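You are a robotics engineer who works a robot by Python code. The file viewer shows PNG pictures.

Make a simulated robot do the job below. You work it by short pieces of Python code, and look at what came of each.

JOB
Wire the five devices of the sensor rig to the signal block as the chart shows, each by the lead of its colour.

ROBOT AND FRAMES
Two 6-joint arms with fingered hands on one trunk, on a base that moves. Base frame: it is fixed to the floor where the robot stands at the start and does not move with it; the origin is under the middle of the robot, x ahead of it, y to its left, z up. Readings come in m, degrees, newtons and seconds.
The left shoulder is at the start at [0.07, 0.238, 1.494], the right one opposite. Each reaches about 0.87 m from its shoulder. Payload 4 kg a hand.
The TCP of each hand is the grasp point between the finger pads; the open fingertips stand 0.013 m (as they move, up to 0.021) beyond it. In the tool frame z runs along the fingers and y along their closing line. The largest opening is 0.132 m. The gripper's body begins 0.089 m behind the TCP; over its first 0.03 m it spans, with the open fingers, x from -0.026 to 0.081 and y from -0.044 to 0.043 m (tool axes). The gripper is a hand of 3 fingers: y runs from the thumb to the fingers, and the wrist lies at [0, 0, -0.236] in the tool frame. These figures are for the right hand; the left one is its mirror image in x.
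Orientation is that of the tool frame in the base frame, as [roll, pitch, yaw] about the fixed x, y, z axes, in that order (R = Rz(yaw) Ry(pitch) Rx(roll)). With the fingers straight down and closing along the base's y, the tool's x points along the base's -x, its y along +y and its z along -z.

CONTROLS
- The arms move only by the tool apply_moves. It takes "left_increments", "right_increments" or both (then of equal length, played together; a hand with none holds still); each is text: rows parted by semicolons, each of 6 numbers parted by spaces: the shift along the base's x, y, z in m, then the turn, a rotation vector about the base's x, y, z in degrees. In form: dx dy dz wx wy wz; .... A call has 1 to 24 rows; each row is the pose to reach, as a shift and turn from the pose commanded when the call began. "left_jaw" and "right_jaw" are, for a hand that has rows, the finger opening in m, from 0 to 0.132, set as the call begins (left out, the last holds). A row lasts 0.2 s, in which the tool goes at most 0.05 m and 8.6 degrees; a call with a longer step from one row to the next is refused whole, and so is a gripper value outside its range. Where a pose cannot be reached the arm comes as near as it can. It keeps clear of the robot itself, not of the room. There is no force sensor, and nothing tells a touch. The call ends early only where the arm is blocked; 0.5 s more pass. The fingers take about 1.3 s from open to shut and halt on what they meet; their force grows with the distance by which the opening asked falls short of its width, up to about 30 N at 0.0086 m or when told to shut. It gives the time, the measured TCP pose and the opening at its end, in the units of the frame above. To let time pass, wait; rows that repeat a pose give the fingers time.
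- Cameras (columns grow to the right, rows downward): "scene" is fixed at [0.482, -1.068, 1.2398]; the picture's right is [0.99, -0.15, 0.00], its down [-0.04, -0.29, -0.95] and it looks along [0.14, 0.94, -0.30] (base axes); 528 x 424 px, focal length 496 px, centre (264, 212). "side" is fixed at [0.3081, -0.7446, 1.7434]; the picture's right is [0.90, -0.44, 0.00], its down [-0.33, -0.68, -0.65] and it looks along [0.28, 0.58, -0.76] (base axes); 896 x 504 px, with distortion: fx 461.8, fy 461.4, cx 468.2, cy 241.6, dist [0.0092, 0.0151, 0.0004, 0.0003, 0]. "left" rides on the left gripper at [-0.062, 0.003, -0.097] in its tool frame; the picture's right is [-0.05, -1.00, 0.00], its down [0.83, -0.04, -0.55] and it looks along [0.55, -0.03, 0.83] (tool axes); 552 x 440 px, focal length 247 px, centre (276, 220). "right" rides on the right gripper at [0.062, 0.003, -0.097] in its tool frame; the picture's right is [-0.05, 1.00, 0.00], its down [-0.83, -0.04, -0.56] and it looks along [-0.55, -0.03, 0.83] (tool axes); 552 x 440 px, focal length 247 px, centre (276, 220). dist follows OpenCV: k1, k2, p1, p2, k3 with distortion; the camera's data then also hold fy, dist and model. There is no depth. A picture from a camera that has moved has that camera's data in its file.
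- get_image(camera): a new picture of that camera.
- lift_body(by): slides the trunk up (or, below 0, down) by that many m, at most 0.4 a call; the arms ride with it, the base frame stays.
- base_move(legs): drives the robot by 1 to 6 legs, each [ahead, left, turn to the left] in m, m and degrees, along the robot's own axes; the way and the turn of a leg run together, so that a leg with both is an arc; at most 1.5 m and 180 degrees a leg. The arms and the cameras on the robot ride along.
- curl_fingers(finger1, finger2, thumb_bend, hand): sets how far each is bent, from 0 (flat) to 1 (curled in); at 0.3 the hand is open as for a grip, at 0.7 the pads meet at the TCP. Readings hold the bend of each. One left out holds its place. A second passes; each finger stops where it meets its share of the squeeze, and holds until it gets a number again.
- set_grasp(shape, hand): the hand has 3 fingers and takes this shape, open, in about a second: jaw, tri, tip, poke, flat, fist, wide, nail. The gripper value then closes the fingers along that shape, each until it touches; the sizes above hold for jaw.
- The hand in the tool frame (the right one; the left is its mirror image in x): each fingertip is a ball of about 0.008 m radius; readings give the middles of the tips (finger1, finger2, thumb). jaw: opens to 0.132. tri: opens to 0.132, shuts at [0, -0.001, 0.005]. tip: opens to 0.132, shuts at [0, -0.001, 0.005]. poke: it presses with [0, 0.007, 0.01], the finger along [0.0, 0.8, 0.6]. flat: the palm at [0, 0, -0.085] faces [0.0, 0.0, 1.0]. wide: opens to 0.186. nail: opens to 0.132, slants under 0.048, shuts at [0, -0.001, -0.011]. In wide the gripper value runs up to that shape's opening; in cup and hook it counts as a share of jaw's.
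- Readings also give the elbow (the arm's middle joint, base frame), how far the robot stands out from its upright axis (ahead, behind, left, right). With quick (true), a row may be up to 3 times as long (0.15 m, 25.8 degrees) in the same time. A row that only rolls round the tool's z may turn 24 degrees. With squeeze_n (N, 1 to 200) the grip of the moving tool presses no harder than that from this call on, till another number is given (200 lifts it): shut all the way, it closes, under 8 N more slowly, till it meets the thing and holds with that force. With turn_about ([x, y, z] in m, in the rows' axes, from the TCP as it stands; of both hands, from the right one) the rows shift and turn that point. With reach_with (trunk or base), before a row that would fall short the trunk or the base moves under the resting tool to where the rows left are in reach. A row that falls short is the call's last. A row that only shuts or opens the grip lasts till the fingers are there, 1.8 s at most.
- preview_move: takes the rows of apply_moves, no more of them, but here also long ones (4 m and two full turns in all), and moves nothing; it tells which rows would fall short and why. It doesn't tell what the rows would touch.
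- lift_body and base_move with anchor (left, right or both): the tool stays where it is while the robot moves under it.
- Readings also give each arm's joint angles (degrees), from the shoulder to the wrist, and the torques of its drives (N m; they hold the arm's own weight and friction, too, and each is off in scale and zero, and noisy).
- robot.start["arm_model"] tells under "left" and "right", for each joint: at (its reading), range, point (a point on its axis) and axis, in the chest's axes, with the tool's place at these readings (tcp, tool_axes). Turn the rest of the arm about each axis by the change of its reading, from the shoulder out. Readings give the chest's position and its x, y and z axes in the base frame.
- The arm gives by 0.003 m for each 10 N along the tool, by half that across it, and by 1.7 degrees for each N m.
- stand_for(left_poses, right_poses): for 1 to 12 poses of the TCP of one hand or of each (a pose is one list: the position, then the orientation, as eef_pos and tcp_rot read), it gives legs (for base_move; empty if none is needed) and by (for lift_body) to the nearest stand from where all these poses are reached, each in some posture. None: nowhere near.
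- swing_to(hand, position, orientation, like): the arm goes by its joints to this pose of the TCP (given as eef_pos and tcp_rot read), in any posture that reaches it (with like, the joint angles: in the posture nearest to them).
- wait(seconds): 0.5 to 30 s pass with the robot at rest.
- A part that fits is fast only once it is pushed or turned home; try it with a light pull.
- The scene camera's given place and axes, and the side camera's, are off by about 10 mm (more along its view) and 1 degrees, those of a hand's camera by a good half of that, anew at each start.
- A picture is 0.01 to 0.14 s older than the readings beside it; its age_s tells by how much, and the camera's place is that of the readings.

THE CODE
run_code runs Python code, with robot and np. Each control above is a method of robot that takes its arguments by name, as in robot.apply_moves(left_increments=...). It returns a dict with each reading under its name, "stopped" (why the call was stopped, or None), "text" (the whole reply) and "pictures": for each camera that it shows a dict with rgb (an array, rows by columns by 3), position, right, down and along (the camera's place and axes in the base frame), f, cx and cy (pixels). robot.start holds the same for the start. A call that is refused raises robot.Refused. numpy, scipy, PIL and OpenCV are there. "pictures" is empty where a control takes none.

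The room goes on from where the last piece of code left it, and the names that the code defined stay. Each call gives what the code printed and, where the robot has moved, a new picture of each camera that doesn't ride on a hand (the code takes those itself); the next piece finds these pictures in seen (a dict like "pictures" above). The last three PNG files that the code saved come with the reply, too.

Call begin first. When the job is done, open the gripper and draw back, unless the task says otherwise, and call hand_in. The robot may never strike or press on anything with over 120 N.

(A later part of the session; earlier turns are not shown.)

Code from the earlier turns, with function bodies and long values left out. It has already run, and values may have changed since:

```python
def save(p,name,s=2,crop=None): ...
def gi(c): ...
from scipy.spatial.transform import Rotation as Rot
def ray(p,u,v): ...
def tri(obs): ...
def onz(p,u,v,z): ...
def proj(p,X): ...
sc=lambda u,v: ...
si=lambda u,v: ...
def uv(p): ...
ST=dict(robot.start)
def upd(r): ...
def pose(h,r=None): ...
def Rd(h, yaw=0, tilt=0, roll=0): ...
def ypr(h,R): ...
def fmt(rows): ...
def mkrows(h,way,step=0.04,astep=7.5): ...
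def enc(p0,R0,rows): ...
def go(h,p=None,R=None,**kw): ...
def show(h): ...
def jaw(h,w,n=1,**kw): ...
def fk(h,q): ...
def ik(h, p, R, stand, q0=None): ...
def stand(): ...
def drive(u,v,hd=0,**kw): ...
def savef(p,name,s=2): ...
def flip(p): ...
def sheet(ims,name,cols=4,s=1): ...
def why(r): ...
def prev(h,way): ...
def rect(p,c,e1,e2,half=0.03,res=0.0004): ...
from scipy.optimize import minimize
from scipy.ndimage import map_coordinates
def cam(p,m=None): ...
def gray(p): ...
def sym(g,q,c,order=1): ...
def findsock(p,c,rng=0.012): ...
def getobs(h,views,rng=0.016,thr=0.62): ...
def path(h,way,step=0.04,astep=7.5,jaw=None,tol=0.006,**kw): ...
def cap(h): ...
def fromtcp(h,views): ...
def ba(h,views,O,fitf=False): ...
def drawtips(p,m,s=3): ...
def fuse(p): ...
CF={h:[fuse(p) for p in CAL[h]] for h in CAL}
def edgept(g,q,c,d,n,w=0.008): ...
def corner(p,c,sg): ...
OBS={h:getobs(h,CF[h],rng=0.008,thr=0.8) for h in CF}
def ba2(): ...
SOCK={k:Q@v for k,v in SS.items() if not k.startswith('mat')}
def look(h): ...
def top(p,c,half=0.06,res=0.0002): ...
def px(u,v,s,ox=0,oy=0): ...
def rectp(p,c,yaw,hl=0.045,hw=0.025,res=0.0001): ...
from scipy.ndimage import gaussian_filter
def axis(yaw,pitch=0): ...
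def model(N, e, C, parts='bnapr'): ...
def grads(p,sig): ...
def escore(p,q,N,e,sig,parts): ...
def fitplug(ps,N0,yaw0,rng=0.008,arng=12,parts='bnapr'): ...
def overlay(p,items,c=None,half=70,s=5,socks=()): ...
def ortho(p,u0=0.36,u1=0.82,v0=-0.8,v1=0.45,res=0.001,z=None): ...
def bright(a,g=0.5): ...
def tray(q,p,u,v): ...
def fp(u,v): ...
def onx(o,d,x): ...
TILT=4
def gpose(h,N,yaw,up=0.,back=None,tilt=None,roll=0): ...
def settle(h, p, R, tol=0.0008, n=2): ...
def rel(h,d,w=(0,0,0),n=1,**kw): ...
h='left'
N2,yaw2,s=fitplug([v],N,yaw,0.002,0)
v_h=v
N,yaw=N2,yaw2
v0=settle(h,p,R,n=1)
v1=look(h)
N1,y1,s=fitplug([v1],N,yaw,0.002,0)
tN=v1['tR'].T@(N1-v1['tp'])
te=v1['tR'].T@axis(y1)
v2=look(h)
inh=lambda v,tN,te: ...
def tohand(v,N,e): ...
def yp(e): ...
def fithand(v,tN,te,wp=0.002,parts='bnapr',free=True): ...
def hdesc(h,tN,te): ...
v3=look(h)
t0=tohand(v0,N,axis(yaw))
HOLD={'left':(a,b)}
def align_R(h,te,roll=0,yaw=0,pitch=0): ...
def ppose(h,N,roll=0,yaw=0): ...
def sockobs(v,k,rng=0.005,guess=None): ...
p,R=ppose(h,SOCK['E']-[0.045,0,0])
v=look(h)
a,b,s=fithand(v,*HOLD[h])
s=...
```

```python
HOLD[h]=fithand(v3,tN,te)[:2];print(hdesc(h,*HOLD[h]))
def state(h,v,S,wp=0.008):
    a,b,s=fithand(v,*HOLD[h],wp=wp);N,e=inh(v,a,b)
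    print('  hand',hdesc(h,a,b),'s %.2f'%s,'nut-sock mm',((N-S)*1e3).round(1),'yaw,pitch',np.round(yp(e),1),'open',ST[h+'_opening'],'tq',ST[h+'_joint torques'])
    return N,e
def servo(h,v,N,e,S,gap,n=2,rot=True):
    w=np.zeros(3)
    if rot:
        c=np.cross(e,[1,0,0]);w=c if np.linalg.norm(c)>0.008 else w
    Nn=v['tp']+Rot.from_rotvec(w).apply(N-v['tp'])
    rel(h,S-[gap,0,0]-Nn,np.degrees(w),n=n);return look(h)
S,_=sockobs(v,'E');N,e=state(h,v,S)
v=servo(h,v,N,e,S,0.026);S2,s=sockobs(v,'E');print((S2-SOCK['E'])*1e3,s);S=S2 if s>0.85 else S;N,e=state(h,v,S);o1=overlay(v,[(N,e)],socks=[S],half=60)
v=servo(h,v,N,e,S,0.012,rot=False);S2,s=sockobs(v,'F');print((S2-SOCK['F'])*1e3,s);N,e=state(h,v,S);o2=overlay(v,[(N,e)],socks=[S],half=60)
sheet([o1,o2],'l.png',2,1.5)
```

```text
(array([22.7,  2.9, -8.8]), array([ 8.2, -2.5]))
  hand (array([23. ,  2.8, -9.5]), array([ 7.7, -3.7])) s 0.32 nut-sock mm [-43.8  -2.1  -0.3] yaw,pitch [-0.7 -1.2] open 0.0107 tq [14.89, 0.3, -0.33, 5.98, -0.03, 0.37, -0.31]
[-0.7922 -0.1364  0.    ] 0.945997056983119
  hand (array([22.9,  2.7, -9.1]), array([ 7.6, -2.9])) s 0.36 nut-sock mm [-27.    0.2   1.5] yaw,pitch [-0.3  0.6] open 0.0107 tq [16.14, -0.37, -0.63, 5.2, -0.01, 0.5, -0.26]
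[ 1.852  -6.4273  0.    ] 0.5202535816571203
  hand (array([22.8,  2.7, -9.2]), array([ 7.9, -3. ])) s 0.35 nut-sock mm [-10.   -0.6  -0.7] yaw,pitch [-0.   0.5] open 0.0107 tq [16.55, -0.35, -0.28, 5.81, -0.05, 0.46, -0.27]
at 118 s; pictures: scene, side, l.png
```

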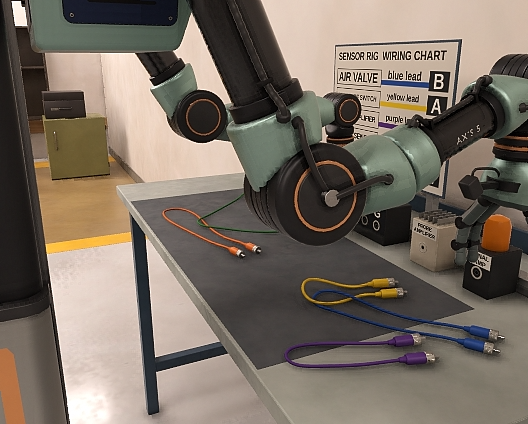

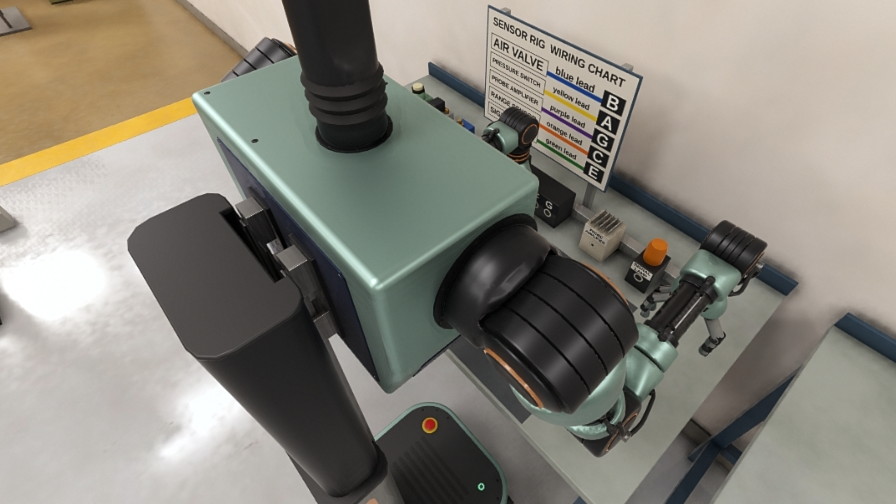

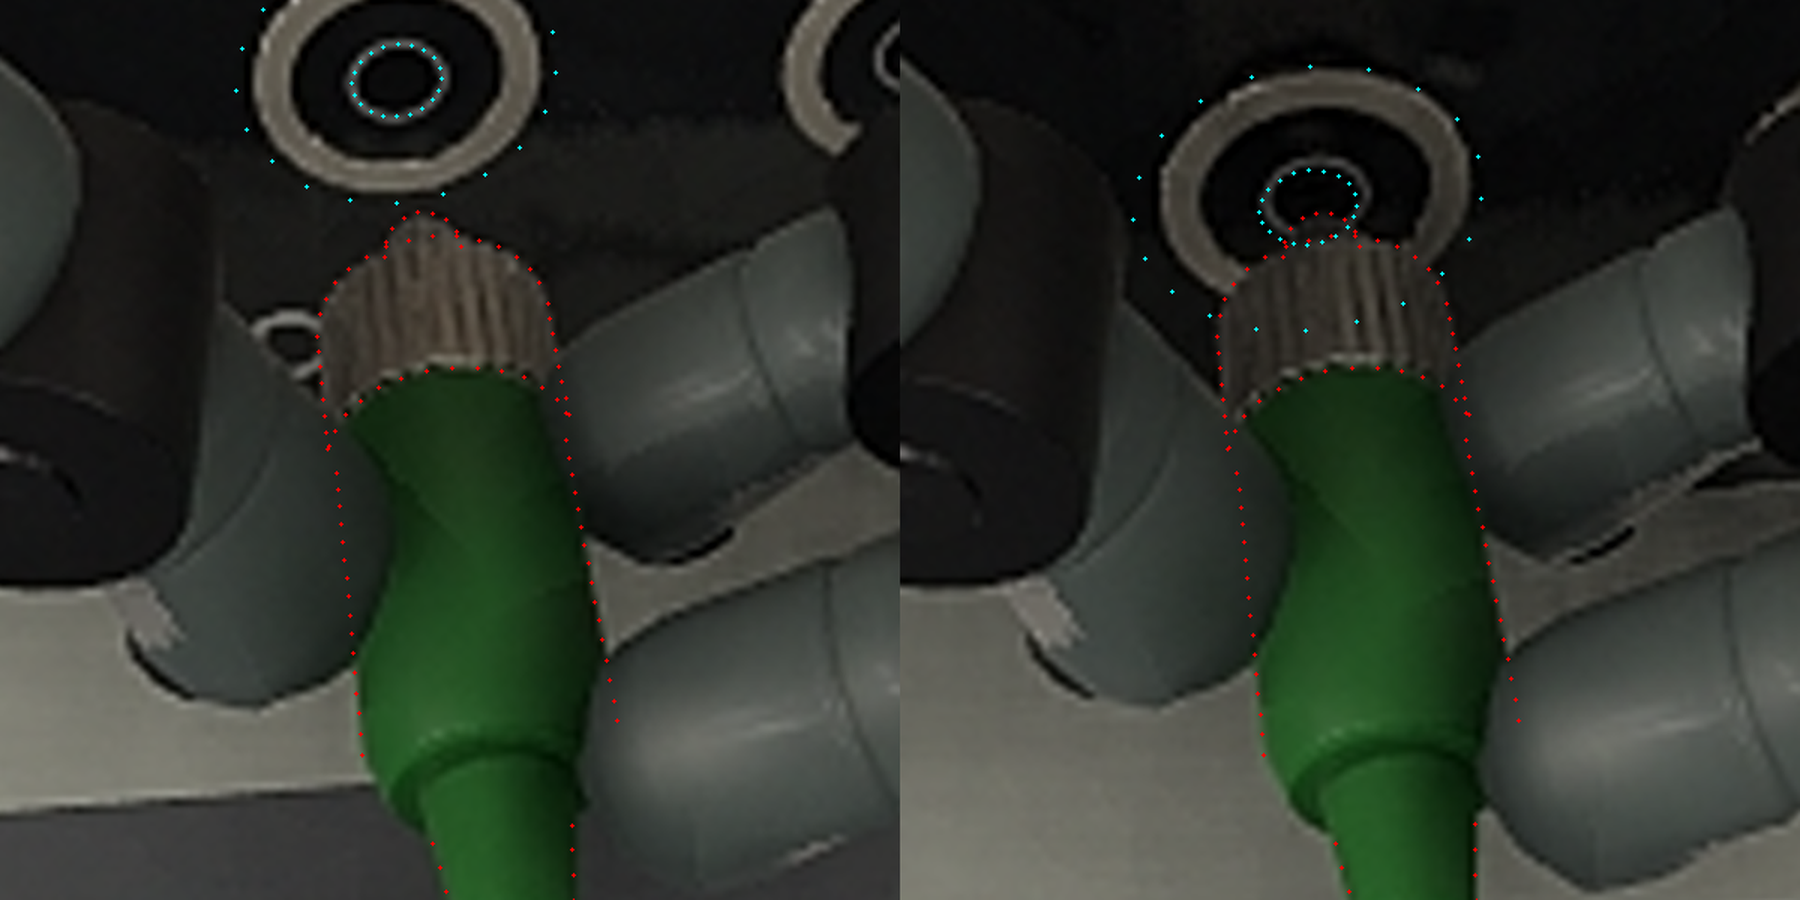

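```python
THU=np.radians(np.linspace(-5,185,30))
def ringfit(v,S,k='E',free=False):
    q=cam(v);g=gaussian_filter(np.sqrt(gray(v)+4),0.5)
    D=np.stack([0*THU,np.cos(THU),np.sin(THU)],1)
    def I(c,r):
        m=proj(q,c+r*D);return map_coordinates(g,[m[:,1]-.5,m[:,0]-.5],order=1)
    def f(x):
        c=S+np.r_[x[:2],x[2] if free else 0]*1e-3;s=0
        if k not in('amp','valve'): s+=np.mean(I(c,.0105)-I(c,.0115)+I(c,.0088)-I(c,.0078))
        if k in('amp','valve','range'): s+=np.mean((I(c,.0040)-I(c,.0028))[4:-4])
        return -s
    n=3 if free else 2
    x=min(([a,b,0][:n] for a in np.arange(-3,3.1,1) for b in np.arange(-2,2.1,1)),key=lambda x:f(np.array(x)));x=np.array(x,float)
    r=minimize(f,x,method='Nelder-Mead',options=dict(initial_simplex=x+np.vstack([np.zeros(n),.5*np.eye(n)]),xatol=.02))
    return S+np.r_[r.x[:2],r.x[2] if free else 0]*1e-3,-r.fun
def st2(h,v,k):
    S,s=ringfit(v,SOCK[k],k);S3,_=ringfit(v,S,k,True);print(' ring',((S-SOCK[k])*1e3).round(1),'free',((S3-SOCK[k])*1e3).round(1),'%.2f'%s,'tcp',v['tp'])
    return (*state(h,v,S),S)
N,e,S=st2(h,v,'E');os_=[]
d=S-N;rel(h,(0.007,d[1],d[2]*0.7),n=4);v=look(h);N,e,S=st2(h,v,'E');os_.append(overlay(v,[(N,e)],socks=[S],half=60))
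sheet(os_,'l.png',1,1.5)
```

```text
ring [ 0.5 -0.8  0. ] free [-1.8 -0.6  1.8] 8.55 tcp [ 0.7568 -0.2544  0.8964]
  hand (array([22.8,  2.7, -9.2]), array([ 7.9, -3. ])) s 0.35 nut-sock mm [-11.3   0.1  -0.7] yaw,pitch [-0.   0.5] open 0.0107 tq [16.55, -0.35, -0.28, 5.81, -0.05, 0.46, -0.27]
 ring [-0.7  0.3  0. ] free [-3.6  0.6  2.5] 7.44 tcp [ 0.7601 -0.2541  0.8964]
  hand (array([22.7,  3.5, -8.1]), array([ 9.7, -0.2])) s 0.33 nut-sock mm [-6.8  0.1  0.4] yaw,pitch [1.9 3.1] open 0.0105 tq [19.2, -0.92, -0.53, 6.21, 0.12, 1.41, -0.32]
at 120 s; pictures: scene, side, l.png
```

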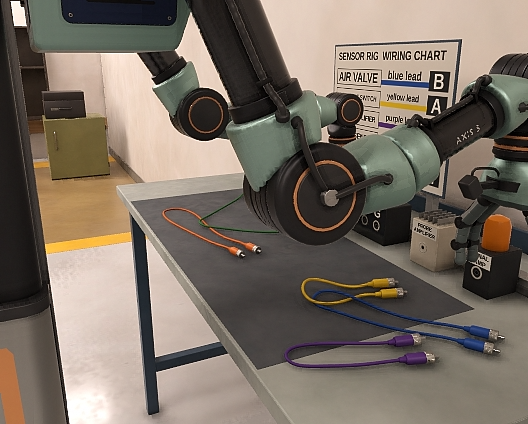

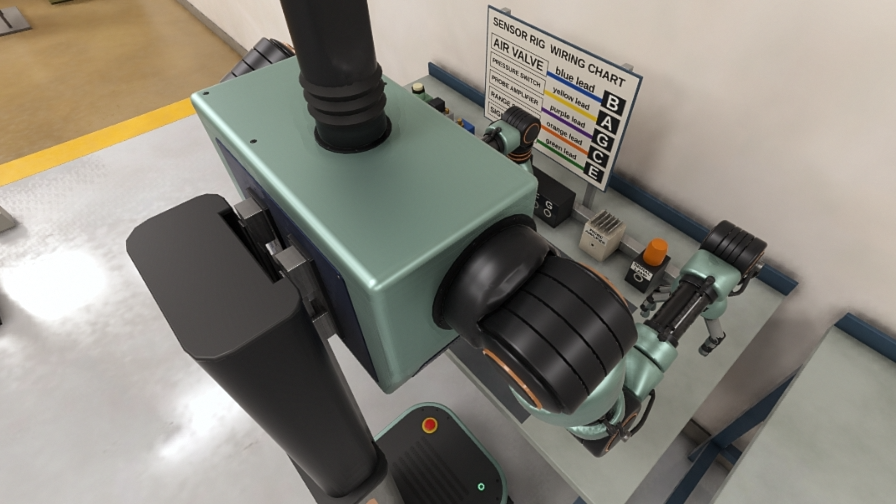

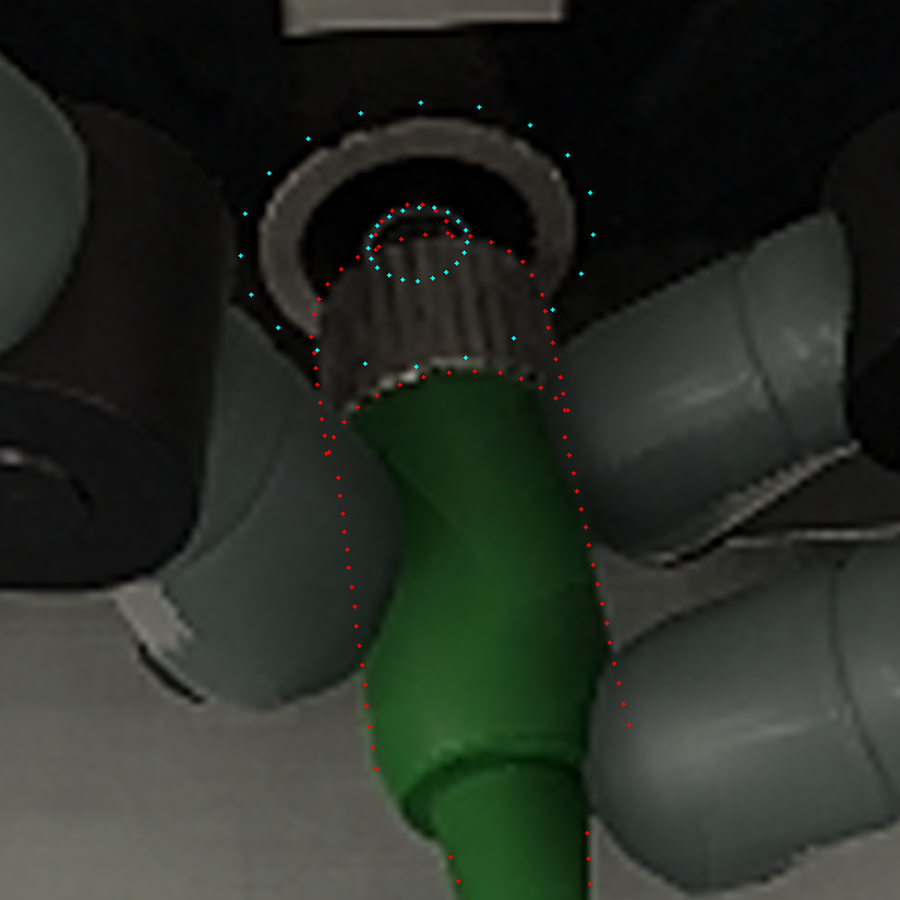

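```python
for i,p in enumerate(CF['left']):
    for o in OBS['left']:
        if o[0]==i and o[1] in'ABC' and np.linalg.norm(cam(p)['position']-SOCK[o[1]])<0.23:
            print(i,o[1],((ringfit(p,SOCK[o[1]],o[1],True)[0]-SOCK[o[1]])*1e3).round(1))
rel(h,(0.004,0,0.0005),n=4);v=look(h);N,e,S=st2(h,v,'E');print(ypr(h,v['tR']))
sheet([overlay(v,[(N,e)],socks=[S],half=60)],'l.png',1,1.5)
```

```text
7 A [-4.5 -0.   4.1]
7 B [-5.2  1.6  4.7]
7 C [-5.3  3.4  4.9]
8 A [-4.1  1.5  3.3]
8 B [-4.1  2.7  3.3]
9 A [-4.2  2.6  4.4]
9 B [-7.1  7.4  7.8]
 ring [ 0.7 -0.3  0. ] free [-1.5 -0.   1.9] 7.05 tcp [ 0.7639 -0.2549  0.8962]
  hand (array([22.3,  3.4, -8.6]), array([ 9.4, -2.2])) s 0.34 nut-sock mm [-4.9 -0.3 -0.5] yaw,pitch [1.7 0.9] open 0.0106 tq [22.34, -1.02, -0.58, 7.3, 0.18, 2.58, -0.29]
[-7.7853  3.1671  0.2187]
at 122 s; pictures: scene, side, l.png
```

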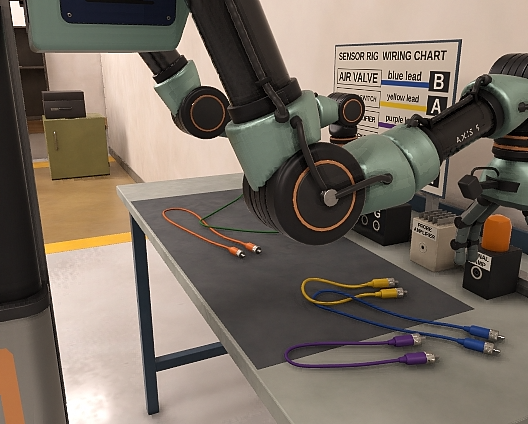

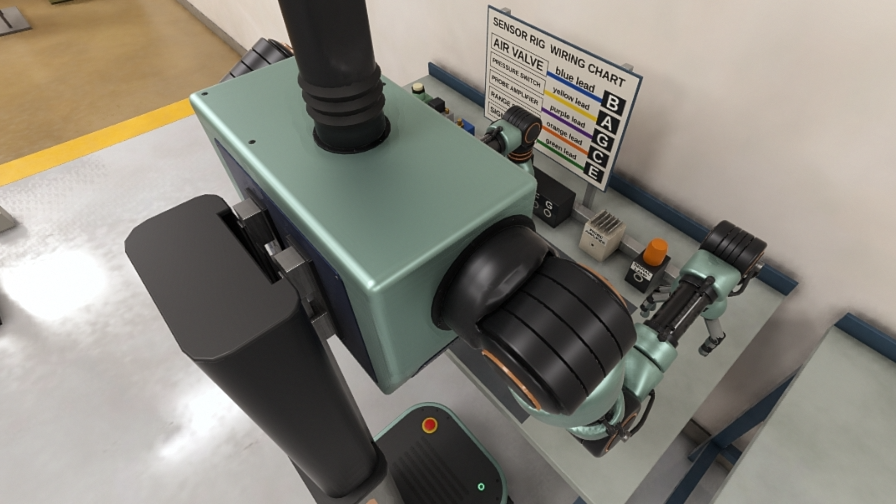

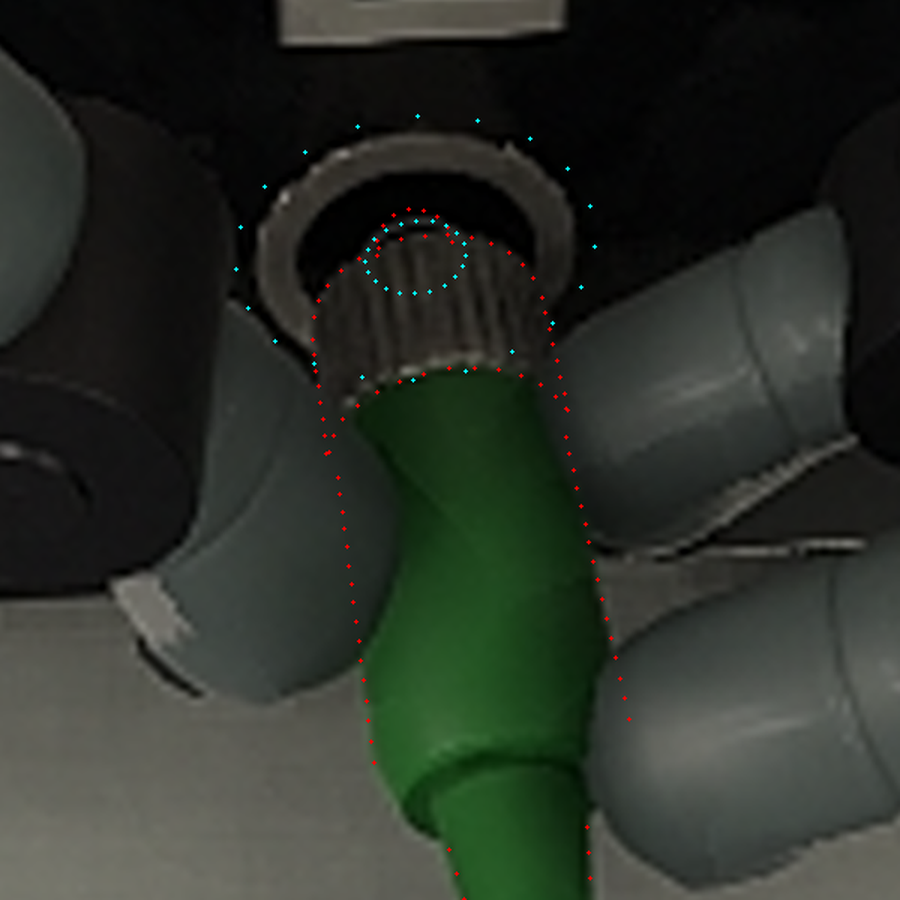

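```python
os_=[]
for i in range(4):
    rel(h,(0.003,0,0),n=3);v=look(h);N,e,S=st2(h,v,'E');os_.append(overlay(v,[(N,e)],socks=[S],half=50))
    if (N-S)[0]>-0.0008 or ST[h+'_joint torques'][5]>5.3: break
sheet(os_,'l.png',2,1.5)
```

```text
ring [ 0.2 -0.8  0. ] free [-2.1 -0.5  2. ] 6.96 tcp [ 0.7643 -0.2555  0.8958]
  hand (array([22.4,  3.3, -8.3]), array([ 9.4, -1.8])) s 0.33 nut-sock mm [-4.  -0.3 -0.6] yaw,pitch [1.6 1.3] open 0.0106 tq [23.56, -0.53, -0.29, 7.54, 0.12, 3.28, -0.32]
 ring [-0.8 -0.8  0. ] free [-2.3 -0.6  1.3] 6.72 tcp [ 0.7649 -0.2558  0.8954]
  hand (array([22. ,  3.7, -8.2]), array([10.2, -1.3])) s 0.33 nut-sock mm [-2.7 -0.2 -1.1] yaw,pitch [2.4 1.6] open 0.0106 tq [25.53, -0.85, -0.37, 8.3, 0.24, 4.13, -0.28]
 ring [ 0.6 -0.8  0. ] free [-2.3 -0.4  2.6] 5.00 tcp [ 0.7683 -0.2551  0.897 ]
  hand (array([22. ,  3.4, -9.1]), array([ 9.5, -3.5])) s 0.32 nut-sock mm [-0.6  0.1 -0.2] yaw,pitch [ 1.7 -0.6] open 0.0106 tq [24.91, -0.84, -0.55, 7.99, 0.24, 3.82, -0.26]
at 126 s; pictures: scene, side, l.png
```

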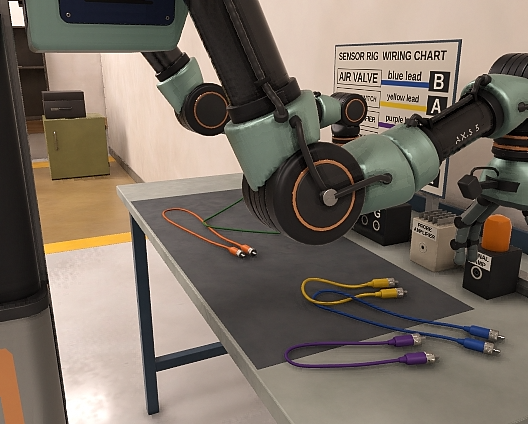

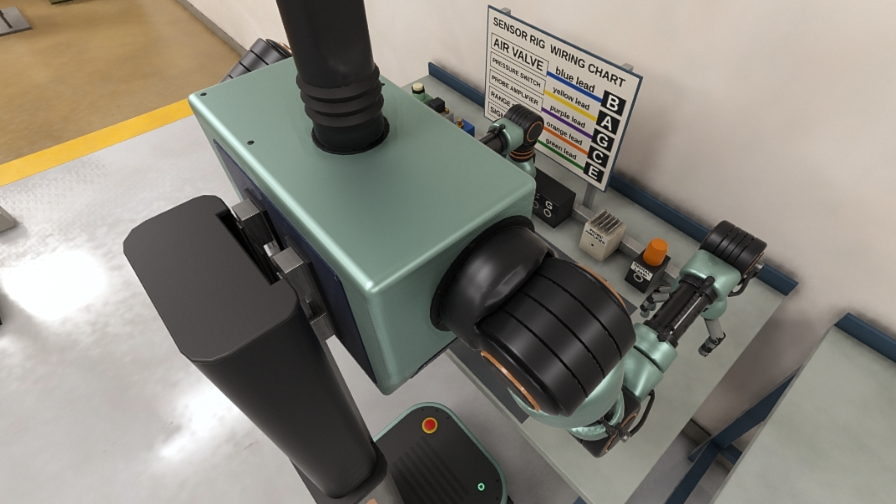

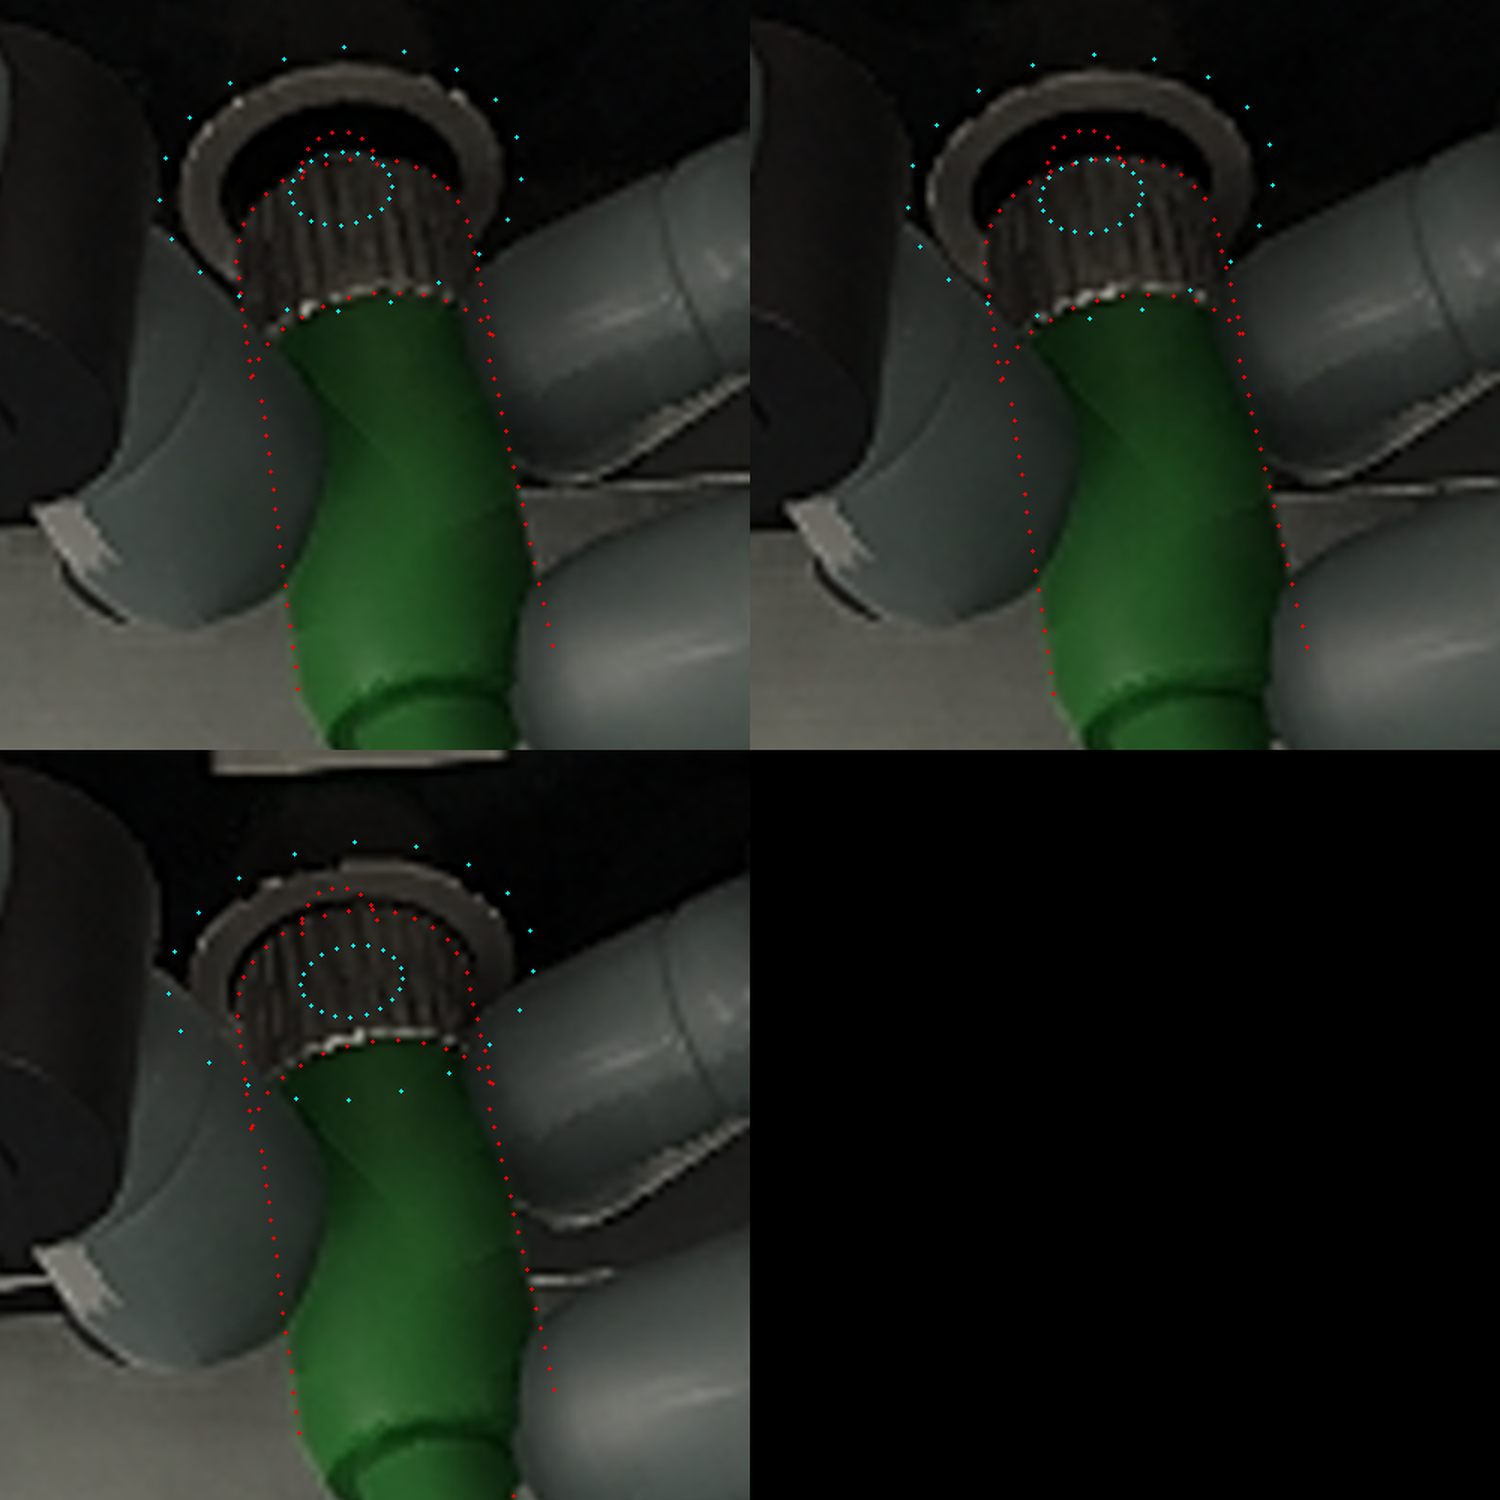

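```python
os_=[]
for d in(0.002,-0.0105,-0.003):
    rel(h,(d,0,0),n=4);v=look(h);print(d);N,e,S=st2(h,v,'E');os_.append(overlay(v,[(N,e)],socks=[S],half=50))
sheet(os_,'l.png',3,1.3)
```

```text
0.002
 ring [ 0.5 -0.2  0. ] free [-3.6  0.3  3.8] 4.57 tcp [ 0.7689 -0.2544  0.8969]
  hand (array([21.8,  3.7, -7.3]), array([10. ,  0.7])) s 0.31 nut-sock mm [-0.2  0.6  1.3] yaw,pitch [2.1 3.4] open 0.0105 tq [26.41, -0.51, -0.56, 8.53, 0.27, 5.14, -0.28]
-0.0105
 ring [ 0.2 -0.1  0. ] free [-3.1  0.4  2.9] 4.69 tcp [ 0.7682 -0.2543  0.8968]
  hand (array([22.7,  3.6, -7.9]), array([9.4, 0.1])) s 0.31 nut-sock mm [0.3 0.5 1. ] yaw,pitch [1.6 3.6] open 0.0098 tq [14.94, -0.4, -0.44, 5.26, 0.04, -0.29, -0.25]
-0.003
 ring [-0.3 -0.2  0. ] free [-3.3  0.1  2.7] 4.37 tcp [ 0.7676 -0.2546  0.8968]
  hand (array([22.8,  3.8, -8.2]), array([10. , -0.5])) s 0.30 nut-sock mm [0.4 0.5 0.9] yaw,pitch [2.3 3.3] open 0.0101 tq [13.41, -0.2, -0.35, 4.44, 0.06, -1.46, -0.29]
at 134 s; pictures: scene, side, l.png
```

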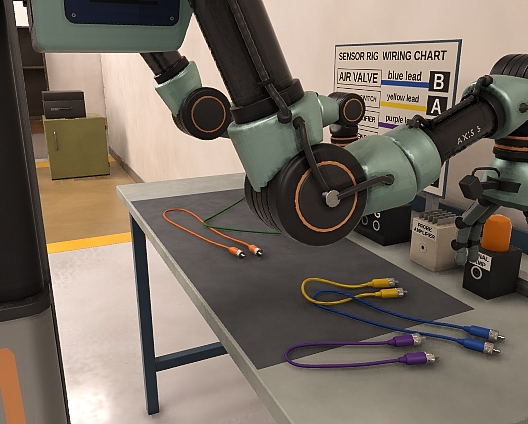

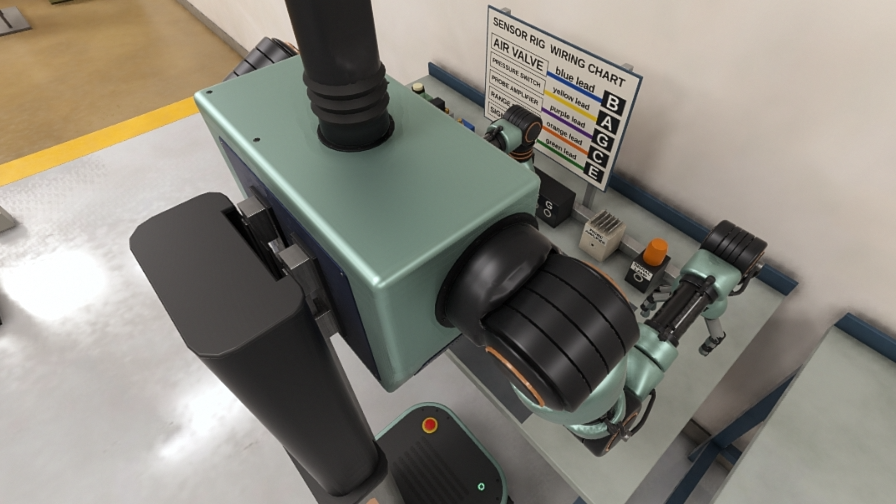

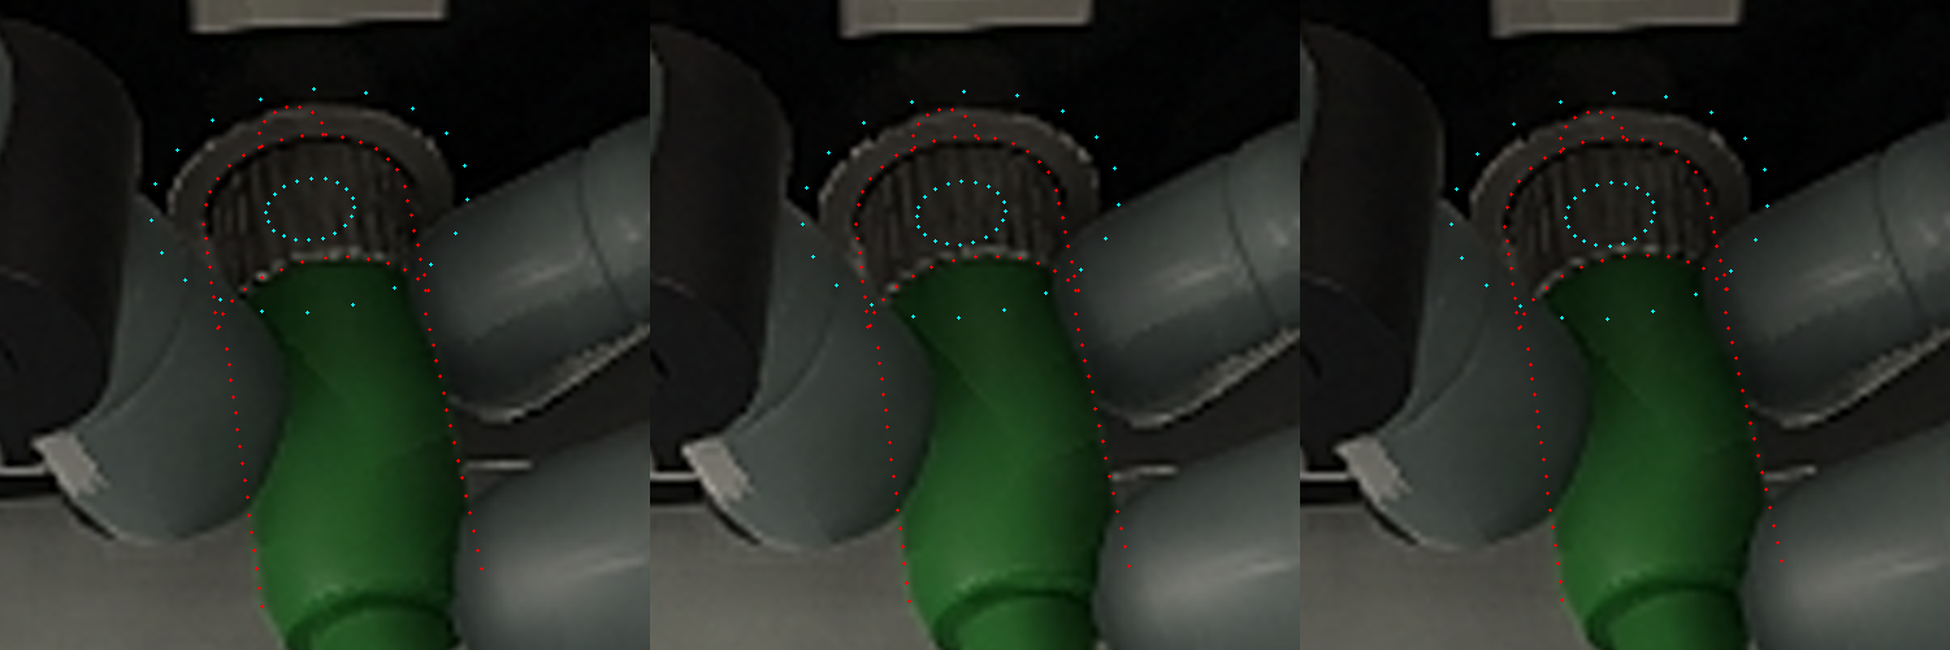

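```python
rel(h,(0.0035,0,0),n=2);jaw(h,0.028,n=2);rel(h,(-0.004,0,0.035),n=5);go(h,(0.70,-0.254,0.96),Rd(h,0,4),jaw=0.10);v=look(h)
save(flip(v),'l.png',2)
drive(0.19,-0.20,0)
go(h,(0.60,0.05,0.96),Rd(h,0,0));G1=look(h)
save(flip(G1),'l2.png',2);save(ortho(G1,0.5,0.8,-0.2,0.3,0.0005),'l3.png',1)
```

```text
stand [ 0.1904 -0.2008 -0.2422  1.4149]
at 144 s; pictures: scene, side, l.png, l2.png, l3.png
```

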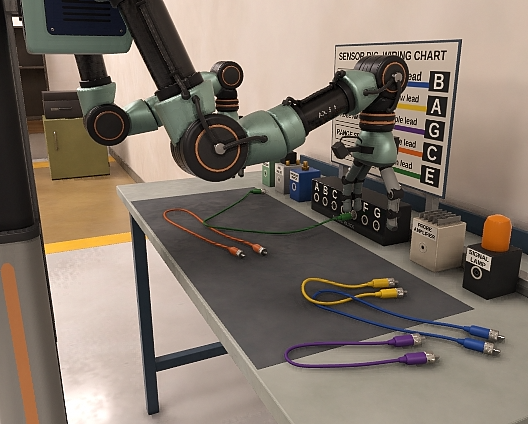

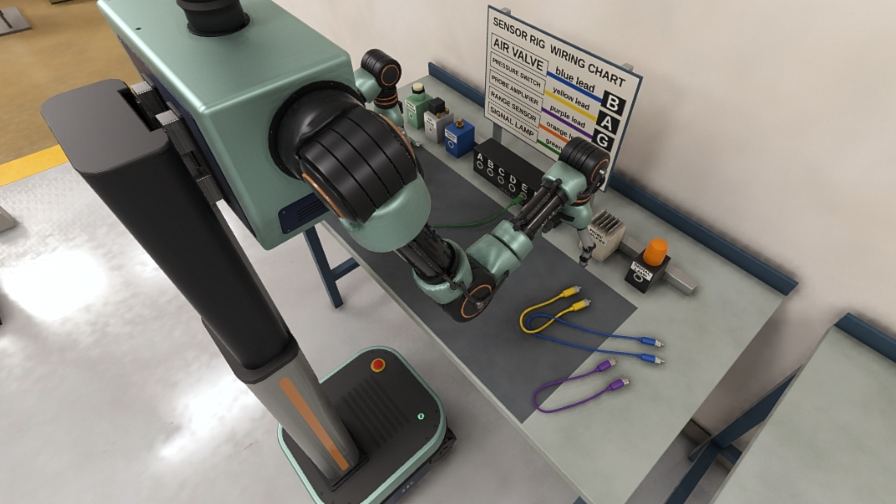

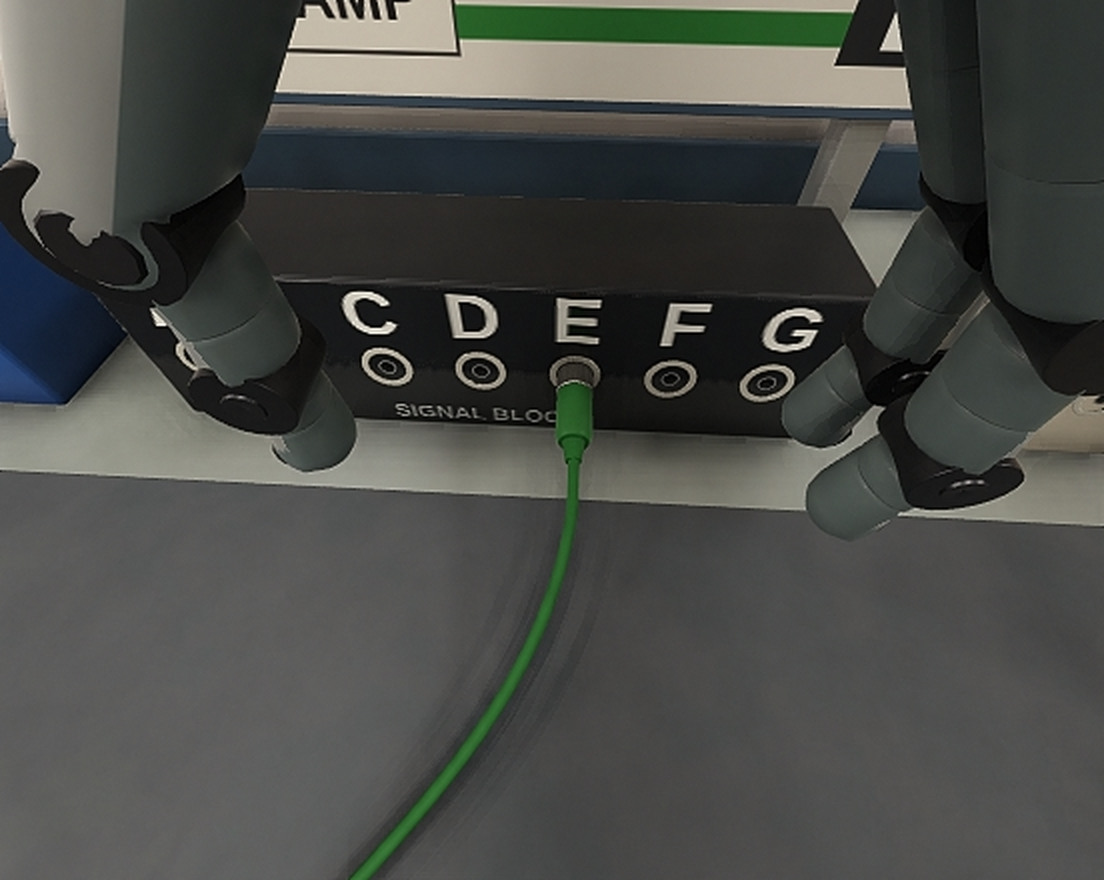

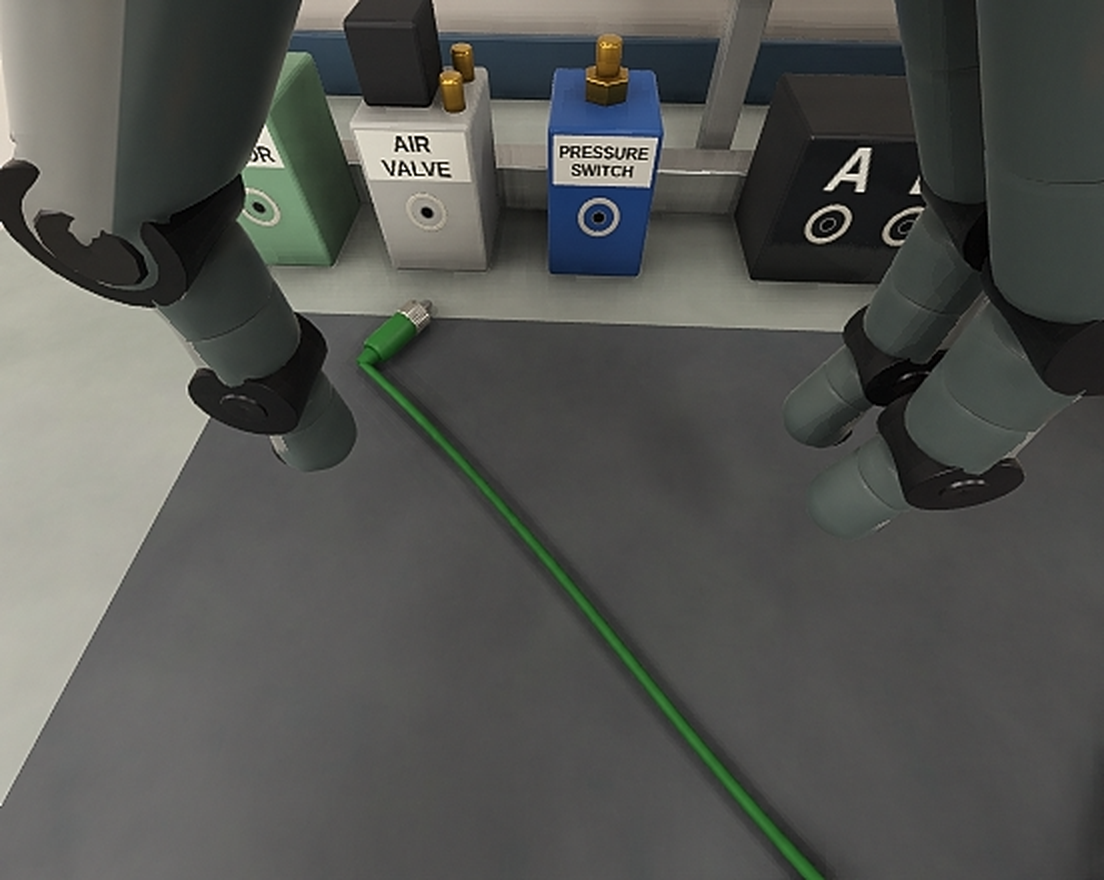

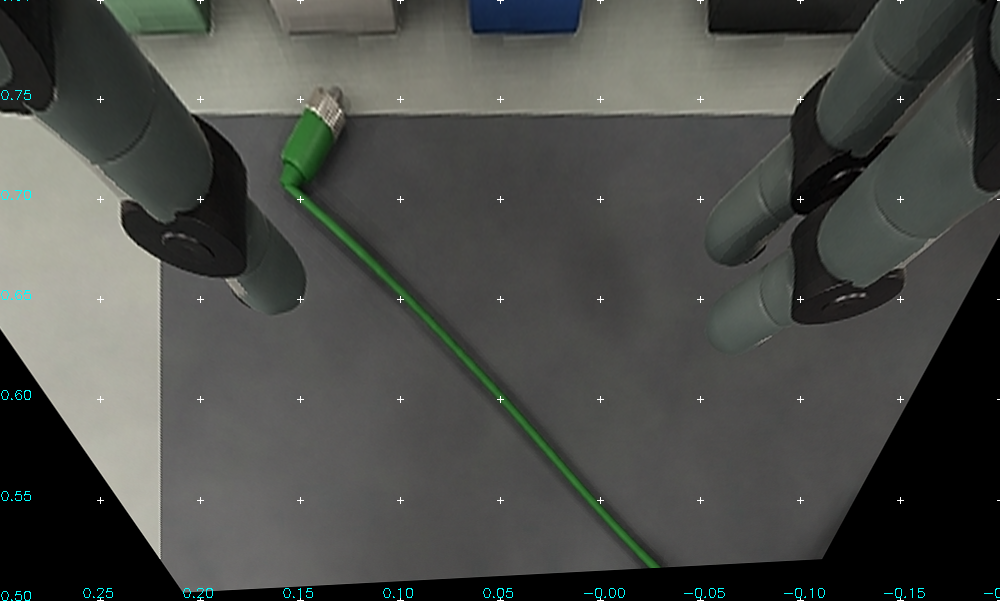

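```python
go(h,(0.58,0.02,0.96),Rd(h,-75,0));v=look(h)
save(flip(v),'l.png',2);save(gi('scene'),'sc.png',5,(140,160,380,270))
```

```text
at 147 s; pictures: scene, side, l.png, sc.png
```

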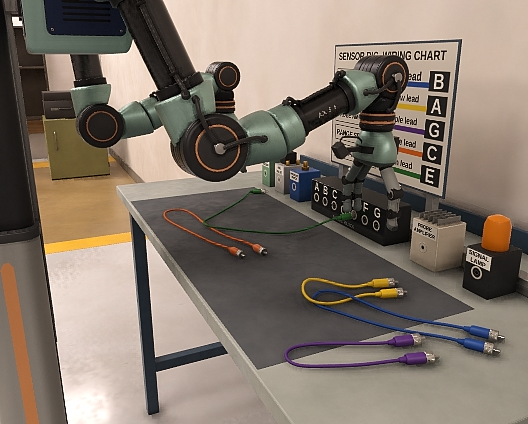

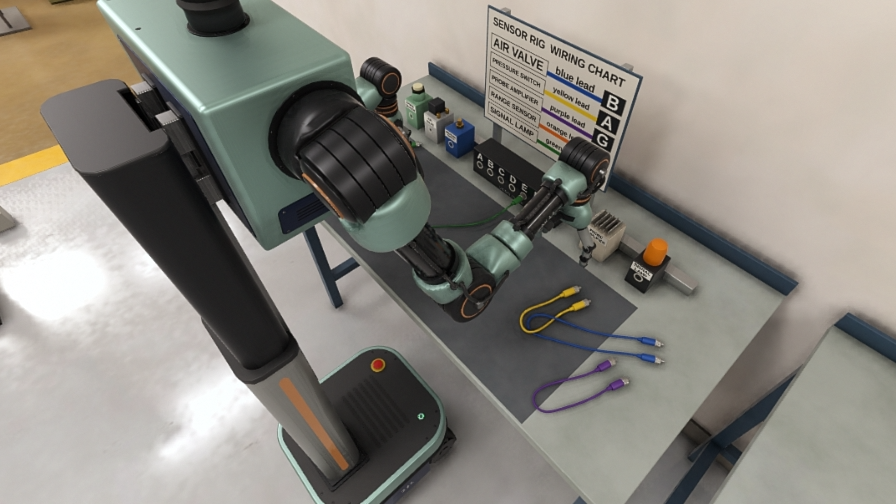

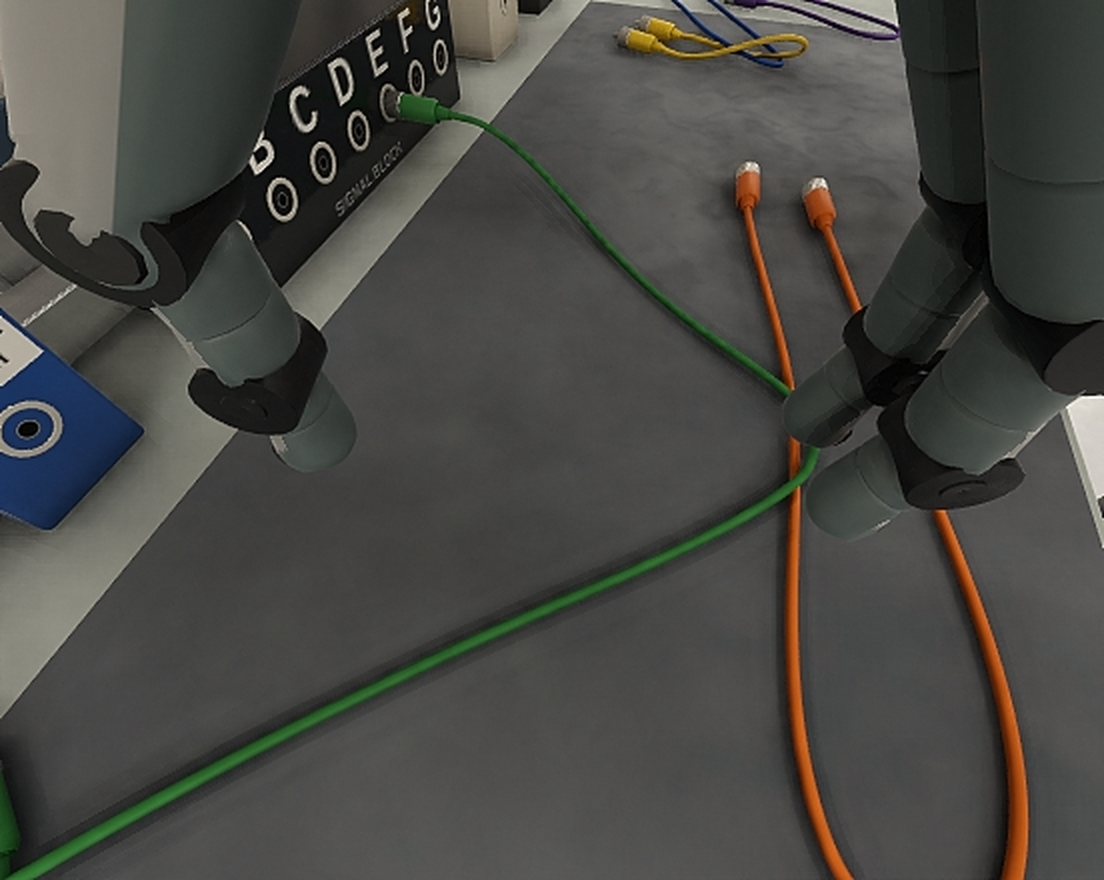

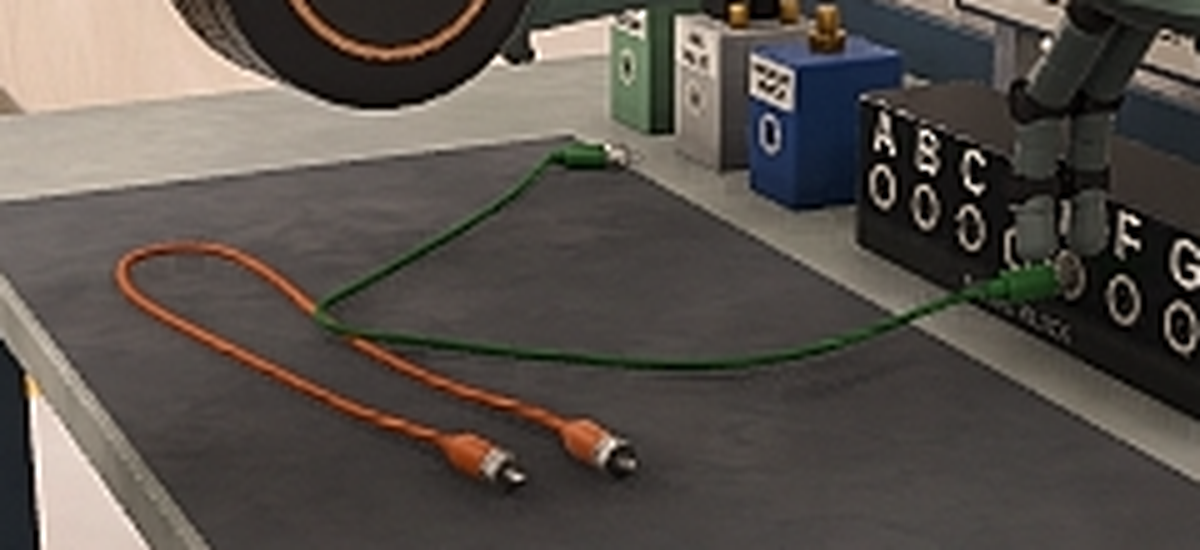

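```python
def hover(h,N,yaw,w=0.027,roll=0,up=0.025):
    p,R=gpose(h,N,yaw,up,roll=roll)
    ok=path(h,[(np.r_[p[:2],max(pose(h)[0][2],p[2])],R),(p,R)],jaw=w)
    if not ok: return None
    v=look(h);N,yaw,s=fitplug([v],N,yaw,0.004,6);print('hover fit',N,round(yaw,1),round(s,2));return N,yaw,s,v
def grab(h,N,yaw,roll=0,sq=20,dz=0,lift=0.03):
    p,R=gpose(h,N,yaw,0.012,roll=roll);go(h,p,R,step=0.01);v=look(h)
    N,yaw,s=fitplug([v],N,yaw,0.0,0);print('low fit',N,round(yaw,1),round(s,2),ST[h+'_joint torques'])
    p,R=gpose(h,N,yaw,-0.001+dz,roll=roll);rel(h,p-v['tp'],Rot.from_matrix(R@v['tR'].T).as_rotvec(degrees=True),n=3);v0=look(h);print('down err',((v0['tp']-p)*1e3).round(1),ST[h+'_joint torques'])
    jaw(h,0.0,n=3,squeeze_n=sq);v1=look(h)
    N1,y1,s=fitplug([v1],N,yaw,0.002,6);a,b,s=fithand(v1,*tohand(v1,N1,axis(y1)),wp=0.008);print('shut',hdesc(h,a,b),round(s,2),ST[h+'_opening'],ST[h+'_fingertips'])
    rel(h,(0,0,lift),n=4);v2=look(h);a,b,s=fithand(v2,a,b,wp=0.008);print('lifted',hdesc(h,a,b),round(s,2),ST[h+'_opening'],ST[h+'_fingertips'])
    HOLD[h]=(a,b)
    sheet([overlay(v0,[(N,axis(yaw))],half=60),overlay(v1,[(N1,axis(y1))],half=60),overlay(v2,[inh(v2,a,b)],half=60)],'g.png',3,1)
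    return v2
g1=fitplug([G1],np.array([0.748,0.136]),-24);print(g1)
r=hover(h,g1[0],g1[1]);save(overlay(r[3],[(r[0],axis(r[1]))],half=90),'l.png',1)
if r[2]>0.4: v=grab(h,r[0],r[1])
```

```text
(array([0.7471, 0.135 , 0.8574]), np.float64(-28.580388521097596), np.float64(0.4591373989396453))
hover fit [0.7473 0.1356 0.8574] -29.2 0.48
low fit [0.7463 0.135  0.8574] -29.1 0.47 [15.12, 3.42, -0.34, 5.62, 0.0, 0.37, -0.25]
down err [ 0.7 -0.3  2.9] [12.91, 2.75, -0.54, 3.35, -0.05, 0.72, -0.31]
shut (array([27.4,  2.2, -8.2]), array([ 2.5, -3. ])) 0.31 0.0113 [[-0.0123, 0.01, 0.004], [0.0125, 0.0114, 0.0055], [0.0004, -0.0136, 0.003]]
lifted (array([26.7,  0.5, -8.2]), array([-1.3, -3.4])) 0.17 0.0 [[-0.0122, 0.0009, 0.0035], [0.0122, 0.0022, 0.0038], [-0.0004, -0.0038, 0.0018]]
at 157 s; pictures: scene, side, l.png, g.png
```

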